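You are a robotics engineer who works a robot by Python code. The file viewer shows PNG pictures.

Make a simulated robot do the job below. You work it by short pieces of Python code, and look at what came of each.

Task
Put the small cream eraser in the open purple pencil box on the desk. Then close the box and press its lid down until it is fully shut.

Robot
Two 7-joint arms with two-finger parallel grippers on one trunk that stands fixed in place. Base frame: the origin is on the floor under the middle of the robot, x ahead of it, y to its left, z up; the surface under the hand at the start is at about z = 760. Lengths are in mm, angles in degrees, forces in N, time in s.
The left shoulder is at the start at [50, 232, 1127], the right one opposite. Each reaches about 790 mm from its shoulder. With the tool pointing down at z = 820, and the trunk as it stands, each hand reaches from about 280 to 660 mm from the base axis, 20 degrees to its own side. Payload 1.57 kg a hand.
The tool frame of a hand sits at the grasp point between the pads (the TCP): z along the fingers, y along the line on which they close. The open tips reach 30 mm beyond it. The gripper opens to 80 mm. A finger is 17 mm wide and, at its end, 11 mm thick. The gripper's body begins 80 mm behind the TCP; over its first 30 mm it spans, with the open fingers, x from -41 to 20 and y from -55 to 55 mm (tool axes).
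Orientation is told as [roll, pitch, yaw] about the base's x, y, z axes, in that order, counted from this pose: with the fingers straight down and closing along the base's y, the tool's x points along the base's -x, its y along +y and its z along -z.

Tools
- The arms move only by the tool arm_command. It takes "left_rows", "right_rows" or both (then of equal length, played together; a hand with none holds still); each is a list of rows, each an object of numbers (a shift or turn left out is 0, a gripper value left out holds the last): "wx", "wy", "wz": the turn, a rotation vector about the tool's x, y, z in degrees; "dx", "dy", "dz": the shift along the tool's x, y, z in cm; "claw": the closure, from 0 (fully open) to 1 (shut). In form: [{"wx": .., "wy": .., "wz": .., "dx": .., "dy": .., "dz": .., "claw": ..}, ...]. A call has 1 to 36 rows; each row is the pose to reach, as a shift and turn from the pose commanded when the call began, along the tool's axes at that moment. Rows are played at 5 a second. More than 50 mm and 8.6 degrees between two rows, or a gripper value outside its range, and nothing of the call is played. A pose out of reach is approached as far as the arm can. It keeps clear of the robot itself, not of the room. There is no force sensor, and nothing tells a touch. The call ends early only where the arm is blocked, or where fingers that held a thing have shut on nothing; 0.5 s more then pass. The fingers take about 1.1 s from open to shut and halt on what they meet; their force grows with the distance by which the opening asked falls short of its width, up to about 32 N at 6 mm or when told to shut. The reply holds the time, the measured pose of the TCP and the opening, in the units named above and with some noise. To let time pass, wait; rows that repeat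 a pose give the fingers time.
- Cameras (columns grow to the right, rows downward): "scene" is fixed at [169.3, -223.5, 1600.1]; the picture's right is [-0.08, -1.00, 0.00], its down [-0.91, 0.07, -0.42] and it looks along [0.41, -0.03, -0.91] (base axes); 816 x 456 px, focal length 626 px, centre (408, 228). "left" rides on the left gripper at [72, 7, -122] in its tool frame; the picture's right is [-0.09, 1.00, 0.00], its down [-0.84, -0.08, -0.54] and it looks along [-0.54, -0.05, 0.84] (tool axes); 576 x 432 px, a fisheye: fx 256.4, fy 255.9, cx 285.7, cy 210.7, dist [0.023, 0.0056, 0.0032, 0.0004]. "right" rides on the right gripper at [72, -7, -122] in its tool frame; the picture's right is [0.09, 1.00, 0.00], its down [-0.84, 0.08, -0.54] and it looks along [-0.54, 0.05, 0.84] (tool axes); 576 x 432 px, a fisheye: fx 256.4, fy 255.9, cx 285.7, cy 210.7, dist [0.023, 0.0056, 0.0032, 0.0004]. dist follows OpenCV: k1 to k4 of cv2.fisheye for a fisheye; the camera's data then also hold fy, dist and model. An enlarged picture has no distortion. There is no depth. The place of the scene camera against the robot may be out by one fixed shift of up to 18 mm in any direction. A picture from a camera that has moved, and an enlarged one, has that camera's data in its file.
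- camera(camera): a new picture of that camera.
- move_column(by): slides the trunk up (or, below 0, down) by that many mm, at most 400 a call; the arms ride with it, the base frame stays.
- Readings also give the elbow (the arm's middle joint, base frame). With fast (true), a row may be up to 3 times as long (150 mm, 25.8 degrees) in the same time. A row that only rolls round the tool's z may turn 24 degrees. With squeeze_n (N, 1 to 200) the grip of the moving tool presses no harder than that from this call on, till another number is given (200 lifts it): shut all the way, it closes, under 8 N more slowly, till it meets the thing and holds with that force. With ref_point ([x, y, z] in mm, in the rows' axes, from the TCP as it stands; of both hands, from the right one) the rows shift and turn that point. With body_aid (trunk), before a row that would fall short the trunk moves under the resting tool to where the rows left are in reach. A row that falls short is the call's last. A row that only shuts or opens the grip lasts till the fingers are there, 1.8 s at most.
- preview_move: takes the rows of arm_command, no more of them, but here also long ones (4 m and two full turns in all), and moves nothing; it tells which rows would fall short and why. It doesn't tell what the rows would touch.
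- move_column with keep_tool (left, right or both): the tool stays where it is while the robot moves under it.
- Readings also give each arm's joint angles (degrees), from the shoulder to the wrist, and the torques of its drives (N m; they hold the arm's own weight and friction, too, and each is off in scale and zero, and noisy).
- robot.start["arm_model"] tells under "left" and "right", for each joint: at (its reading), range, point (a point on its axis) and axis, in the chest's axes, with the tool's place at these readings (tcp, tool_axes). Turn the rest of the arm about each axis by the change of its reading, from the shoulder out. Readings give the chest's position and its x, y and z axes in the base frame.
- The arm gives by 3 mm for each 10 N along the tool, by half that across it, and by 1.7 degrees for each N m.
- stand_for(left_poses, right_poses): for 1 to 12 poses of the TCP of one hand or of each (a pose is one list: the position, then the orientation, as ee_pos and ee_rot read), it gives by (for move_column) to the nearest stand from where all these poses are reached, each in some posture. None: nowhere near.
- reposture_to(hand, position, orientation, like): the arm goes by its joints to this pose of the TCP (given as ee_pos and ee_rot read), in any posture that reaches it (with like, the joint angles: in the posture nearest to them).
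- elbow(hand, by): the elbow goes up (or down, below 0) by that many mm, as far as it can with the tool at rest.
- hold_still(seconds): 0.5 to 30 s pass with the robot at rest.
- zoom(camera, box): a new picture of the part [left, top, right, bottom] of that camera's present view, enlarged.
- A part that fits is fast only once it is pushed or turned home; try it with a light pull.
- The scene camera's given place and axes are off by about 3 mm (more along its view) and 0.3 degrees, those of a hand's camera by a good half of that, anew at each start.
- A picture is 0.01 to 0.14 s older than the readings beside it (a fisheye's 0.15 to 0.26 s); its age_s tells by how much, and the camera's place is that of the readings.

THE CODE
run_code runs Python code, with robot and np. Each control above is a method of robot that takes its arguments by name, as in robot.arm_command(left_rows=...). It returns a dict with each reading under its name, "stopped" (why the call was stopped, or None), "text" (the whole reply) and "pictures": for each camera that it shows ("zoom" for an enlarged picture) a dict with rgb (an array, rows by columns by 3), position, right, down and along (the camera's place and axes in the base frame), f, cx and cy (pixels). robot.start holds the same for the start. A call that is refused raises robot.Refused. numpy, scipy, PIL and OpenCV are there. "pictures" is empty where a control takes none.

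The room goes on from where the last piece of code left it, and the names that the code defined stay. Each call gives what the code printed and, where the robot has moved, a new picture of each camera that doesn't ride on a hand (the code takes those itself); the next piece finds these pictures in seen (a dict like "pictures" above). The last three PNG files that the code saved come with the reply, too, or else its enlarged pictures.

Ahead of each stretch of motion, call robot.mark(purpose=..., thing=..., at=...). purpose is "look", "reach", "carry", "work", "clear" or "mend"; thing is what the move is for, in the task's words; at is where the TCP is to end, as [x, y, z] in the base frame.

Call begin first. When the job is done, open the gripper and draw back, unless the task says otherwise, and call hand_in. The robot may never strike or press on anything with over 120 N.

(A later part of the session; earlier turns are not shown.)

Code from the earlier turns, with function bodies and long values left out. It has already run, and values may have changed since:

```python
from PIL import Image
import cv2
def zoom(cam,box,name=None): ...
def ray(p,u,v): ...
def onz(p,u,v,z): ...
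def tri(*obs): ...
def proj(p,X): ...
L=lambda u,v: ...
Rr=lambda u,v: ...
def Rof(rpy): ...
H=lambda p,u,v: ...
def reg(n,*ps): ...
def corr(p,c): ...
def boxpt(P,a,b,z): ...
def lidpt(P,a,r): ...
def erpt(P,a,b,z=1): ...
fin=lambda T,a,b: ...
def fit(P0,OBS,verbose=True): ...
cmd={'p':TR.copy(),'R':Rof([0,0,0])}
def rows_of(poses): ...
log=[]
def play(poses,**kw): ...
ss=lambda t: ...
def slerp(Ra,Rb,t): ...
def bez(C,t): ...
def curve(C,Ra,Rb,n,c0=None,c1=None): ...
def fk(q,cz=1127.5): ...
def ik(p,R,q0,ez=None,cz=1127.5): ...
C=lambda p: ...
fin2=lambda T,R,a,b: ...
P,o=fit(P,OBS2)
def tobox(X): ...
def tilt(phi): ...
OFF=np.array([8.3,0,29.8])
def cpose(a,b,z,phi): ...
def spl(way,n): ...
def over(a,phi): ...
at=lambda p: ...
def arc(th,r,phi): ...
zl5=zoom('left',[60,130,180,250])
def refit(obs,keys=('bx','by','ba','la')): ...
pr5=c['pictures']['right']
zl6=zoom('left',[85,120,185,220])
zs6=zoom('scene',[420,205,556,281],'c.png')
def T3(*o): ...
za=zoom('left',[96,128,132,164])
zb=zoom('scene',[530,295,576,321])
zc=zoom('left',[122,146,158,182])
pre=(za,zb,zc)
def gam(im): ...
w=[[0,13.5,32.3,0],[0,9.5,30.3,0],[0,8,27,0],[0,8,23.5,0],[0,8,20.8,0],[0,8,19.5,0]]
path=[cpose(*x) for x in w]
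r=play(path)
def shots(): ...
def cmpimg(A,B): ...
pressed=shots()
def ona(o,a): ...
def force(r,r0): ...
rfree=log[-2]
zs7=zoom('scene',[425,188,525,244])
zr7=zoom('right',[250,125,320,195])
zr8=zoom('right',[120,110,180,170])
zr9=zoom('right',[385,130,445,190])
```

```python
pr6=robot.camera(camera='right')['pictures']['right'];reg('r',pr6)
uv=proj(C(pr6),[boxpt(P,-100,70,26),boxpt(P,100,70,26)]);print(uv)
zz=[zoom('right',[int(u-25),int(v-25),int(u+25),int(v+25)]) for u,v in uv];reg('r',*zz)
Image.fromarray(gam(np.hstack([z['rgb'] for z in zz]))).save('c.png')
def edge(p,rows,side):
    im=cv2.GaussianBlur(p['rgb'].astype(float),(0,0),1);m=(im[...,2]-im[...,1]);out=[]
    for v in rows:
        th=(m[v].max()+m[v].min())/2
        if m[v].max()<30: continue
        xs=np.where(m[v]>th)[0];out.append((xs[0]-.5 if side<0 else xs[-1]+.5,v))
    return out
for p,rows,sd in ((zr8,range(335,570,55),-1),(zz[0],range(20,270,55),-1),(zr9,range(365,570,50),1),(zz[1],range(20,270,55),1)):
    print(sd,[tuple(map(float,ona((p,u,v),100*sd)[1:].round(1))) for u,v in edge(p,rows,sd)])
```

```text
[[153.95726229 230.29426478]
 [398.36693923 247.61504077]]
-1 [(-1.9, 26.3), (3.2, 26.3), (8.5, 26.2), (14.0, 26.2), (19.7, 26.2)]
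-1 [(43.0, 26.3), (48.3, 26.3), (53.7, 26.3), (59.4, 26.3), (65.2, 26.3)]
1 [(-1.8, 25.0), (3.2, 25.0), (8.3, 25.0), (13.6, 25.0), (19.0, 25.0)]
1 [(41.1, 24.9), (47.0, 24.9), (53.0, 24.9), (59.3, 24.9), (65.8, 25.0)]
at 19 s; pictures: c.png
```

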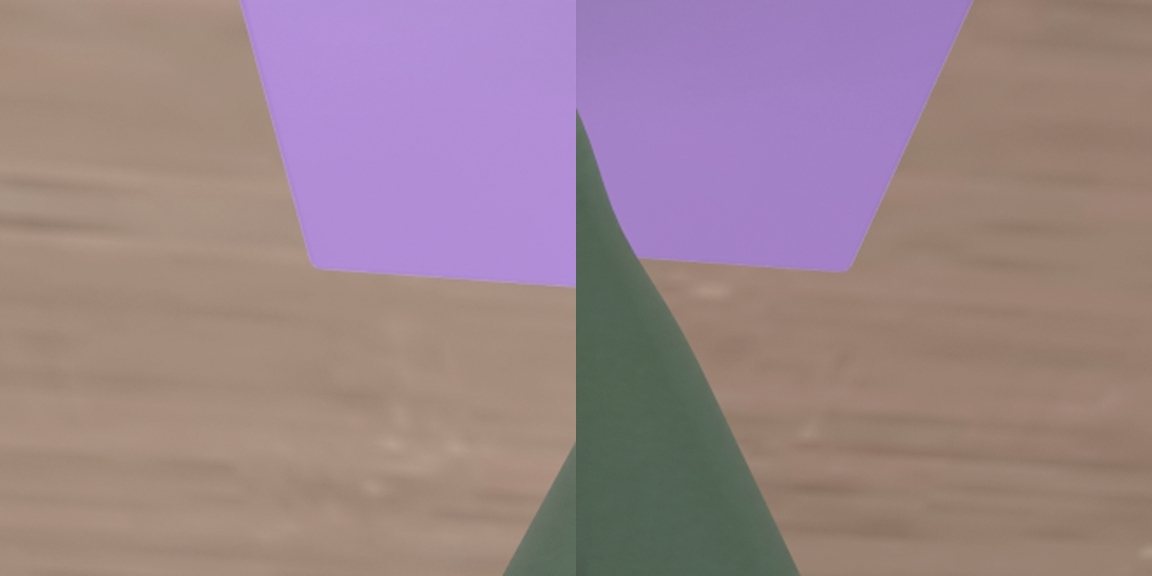

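```python
p0=cmd['p'].copy();end=p0+np.array([-50,0,150])
path=curve([p0,p0+[0,0,100],end],cmd['R'],cmd['R'],9)
cl=[.42,.42,.42,.36,.26,.15,.06,0,0]
path=[(p,R,c) for (p,R,_),c in zip(path,cl)]
pv=robot.preview_move(right_rows=rows_of(path))['text'];assert 'every row' in pv
robot.mark(purpose='clear',thing='purple pencil box',at=at(end))
r=play(path)
after=shots();cmpimg(pressed,after)
pr7=robot.camera(camera='right')['pictures']['right'];reg('r',pr7)
Image.fromarray(pr7['rgb']).resize((1152,864),Image.LANCZOS).save('r7.png')
```

```text
stopped None t 21.5 cmd [ 428.7 -392.6  958.9]
  right_ee_pos [428.4, -392.9, 960.5]
  right_ee_rot [0.1, -0.2, -44.9]
  right_gripper_width 80.2
  right_joint angles [78.0, 69.3, -67.0, 97.6, -92.8, 102.1, -108.0]
  right_joint torques [7.27, 3.06, 3.82, 0.21, 0.08, 0.18, -0.08]
  right_elbow [171.2, -501.4, 1108.3]
  right joints allow a turn about the tool's z of [280.0, -60.0]
  chest position [1.0, -0.3, 1128.3]
at 21 s; pictures: scene, a.png, b.png, r7.png
```

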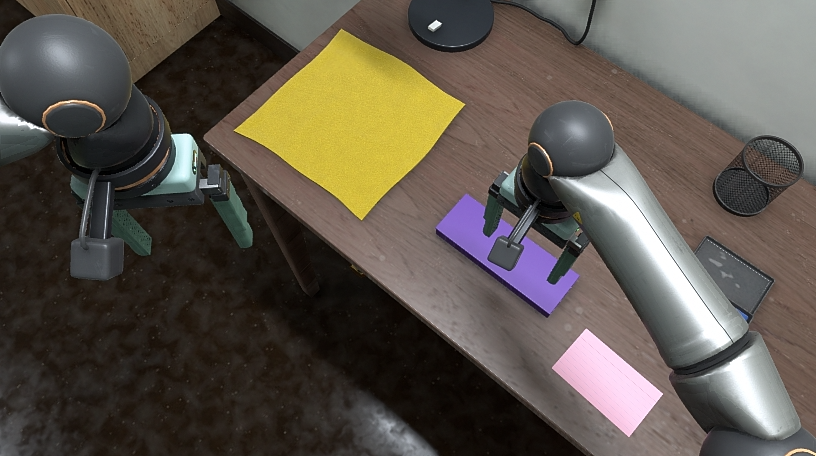

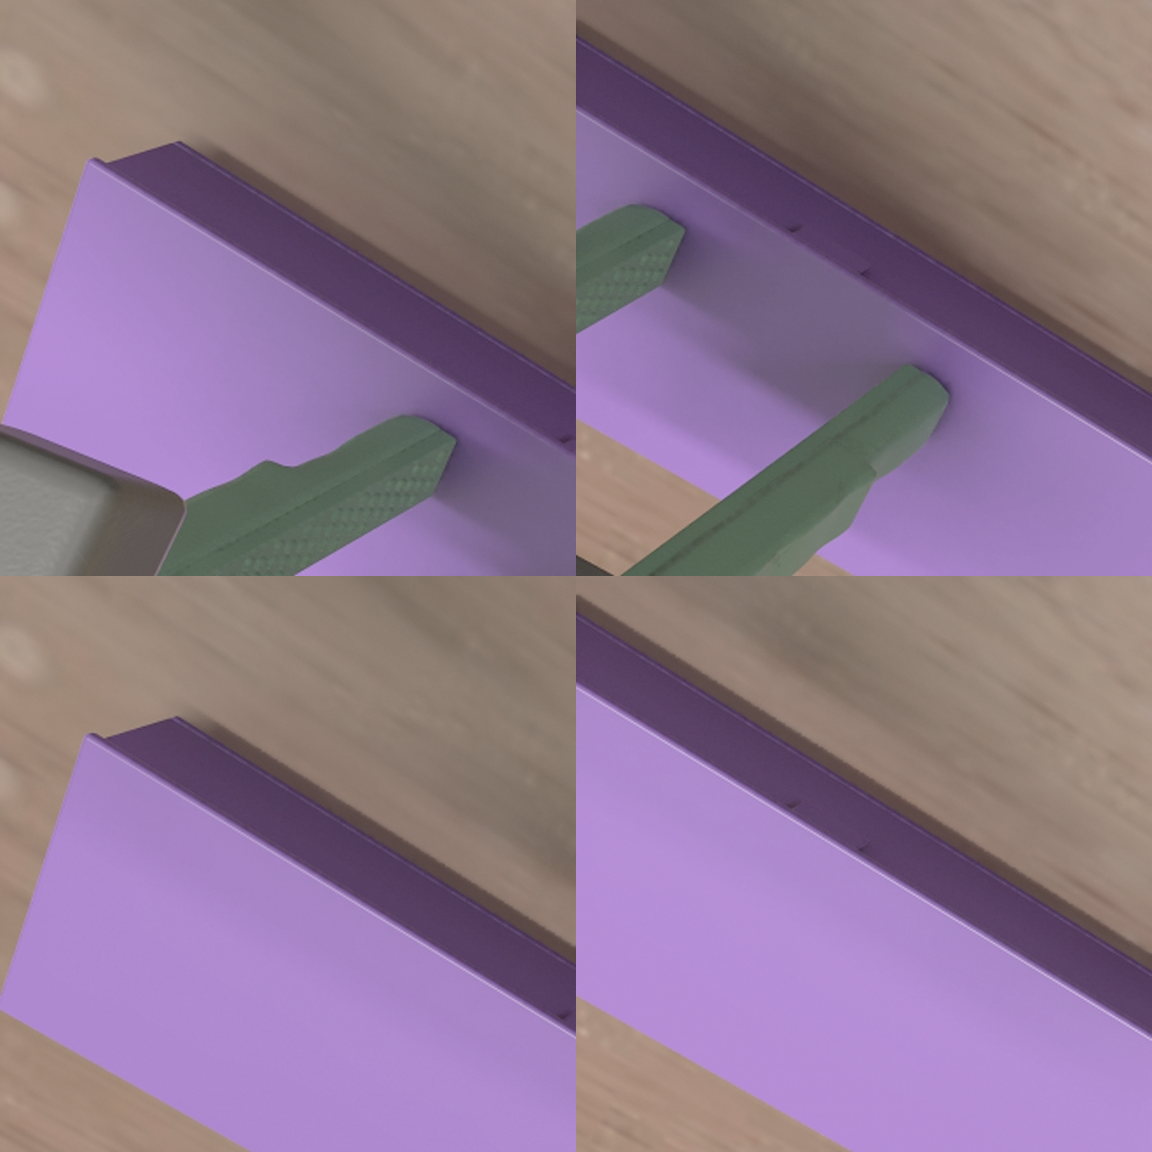

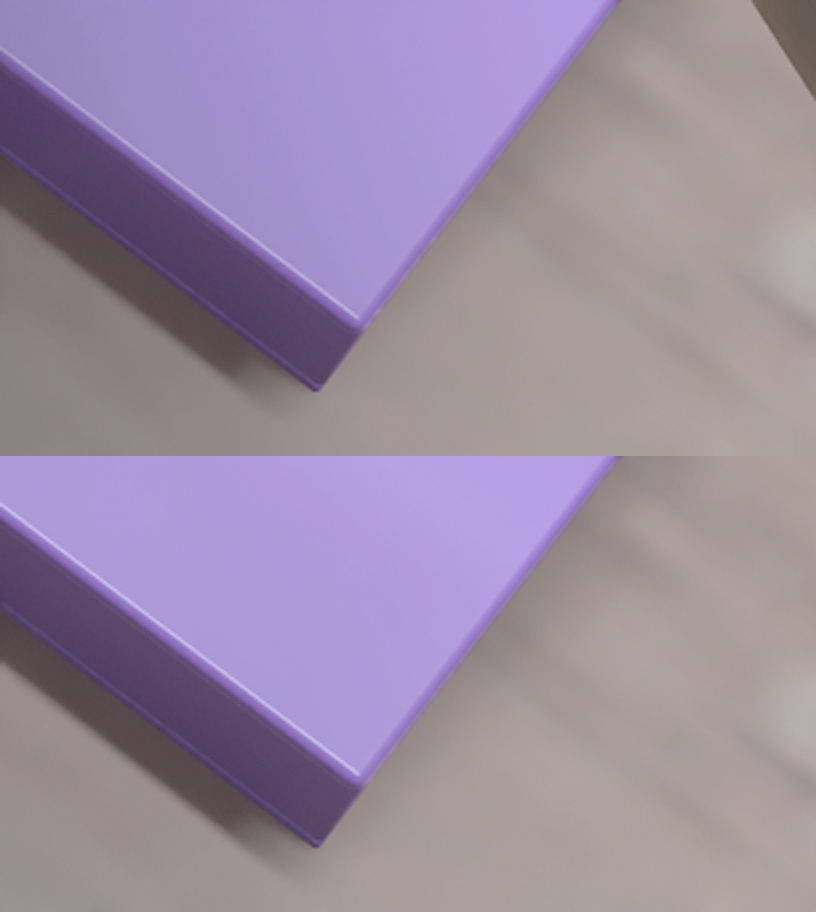

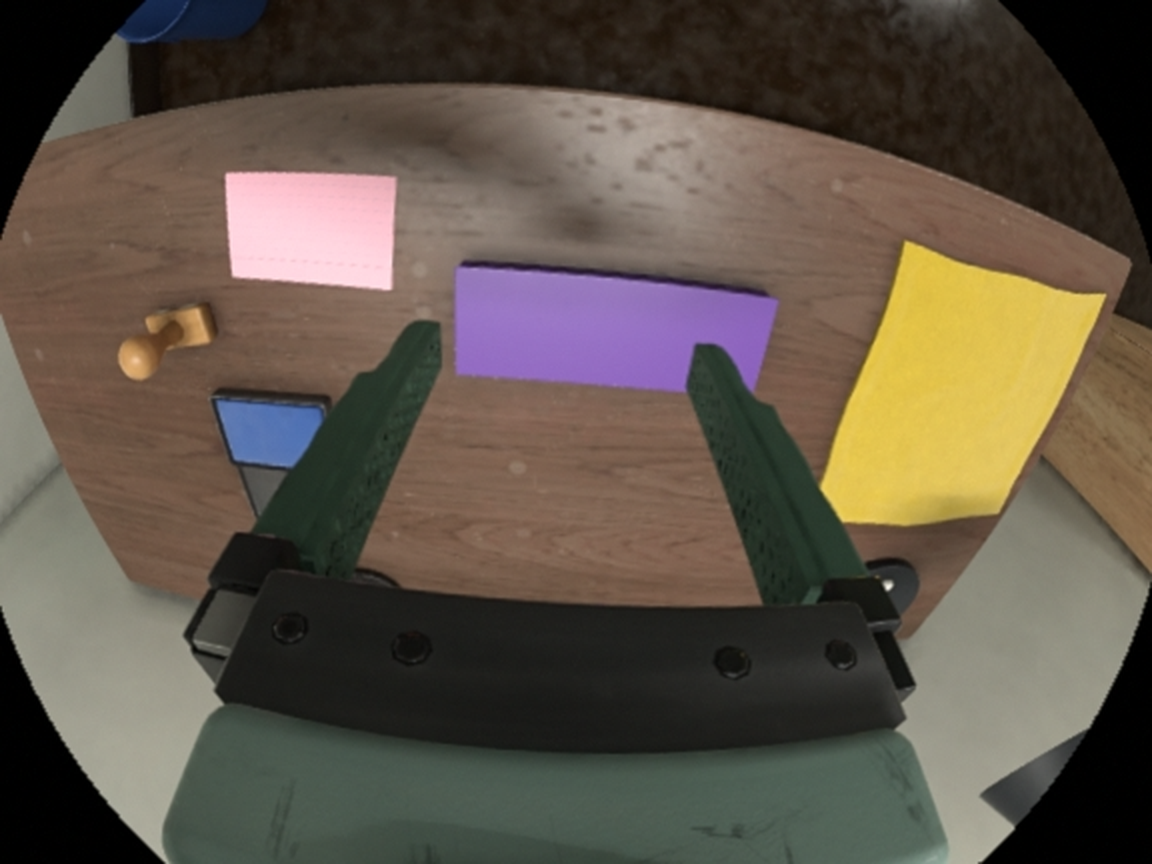

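Request:
hand_in()

```text
Handed in.
```

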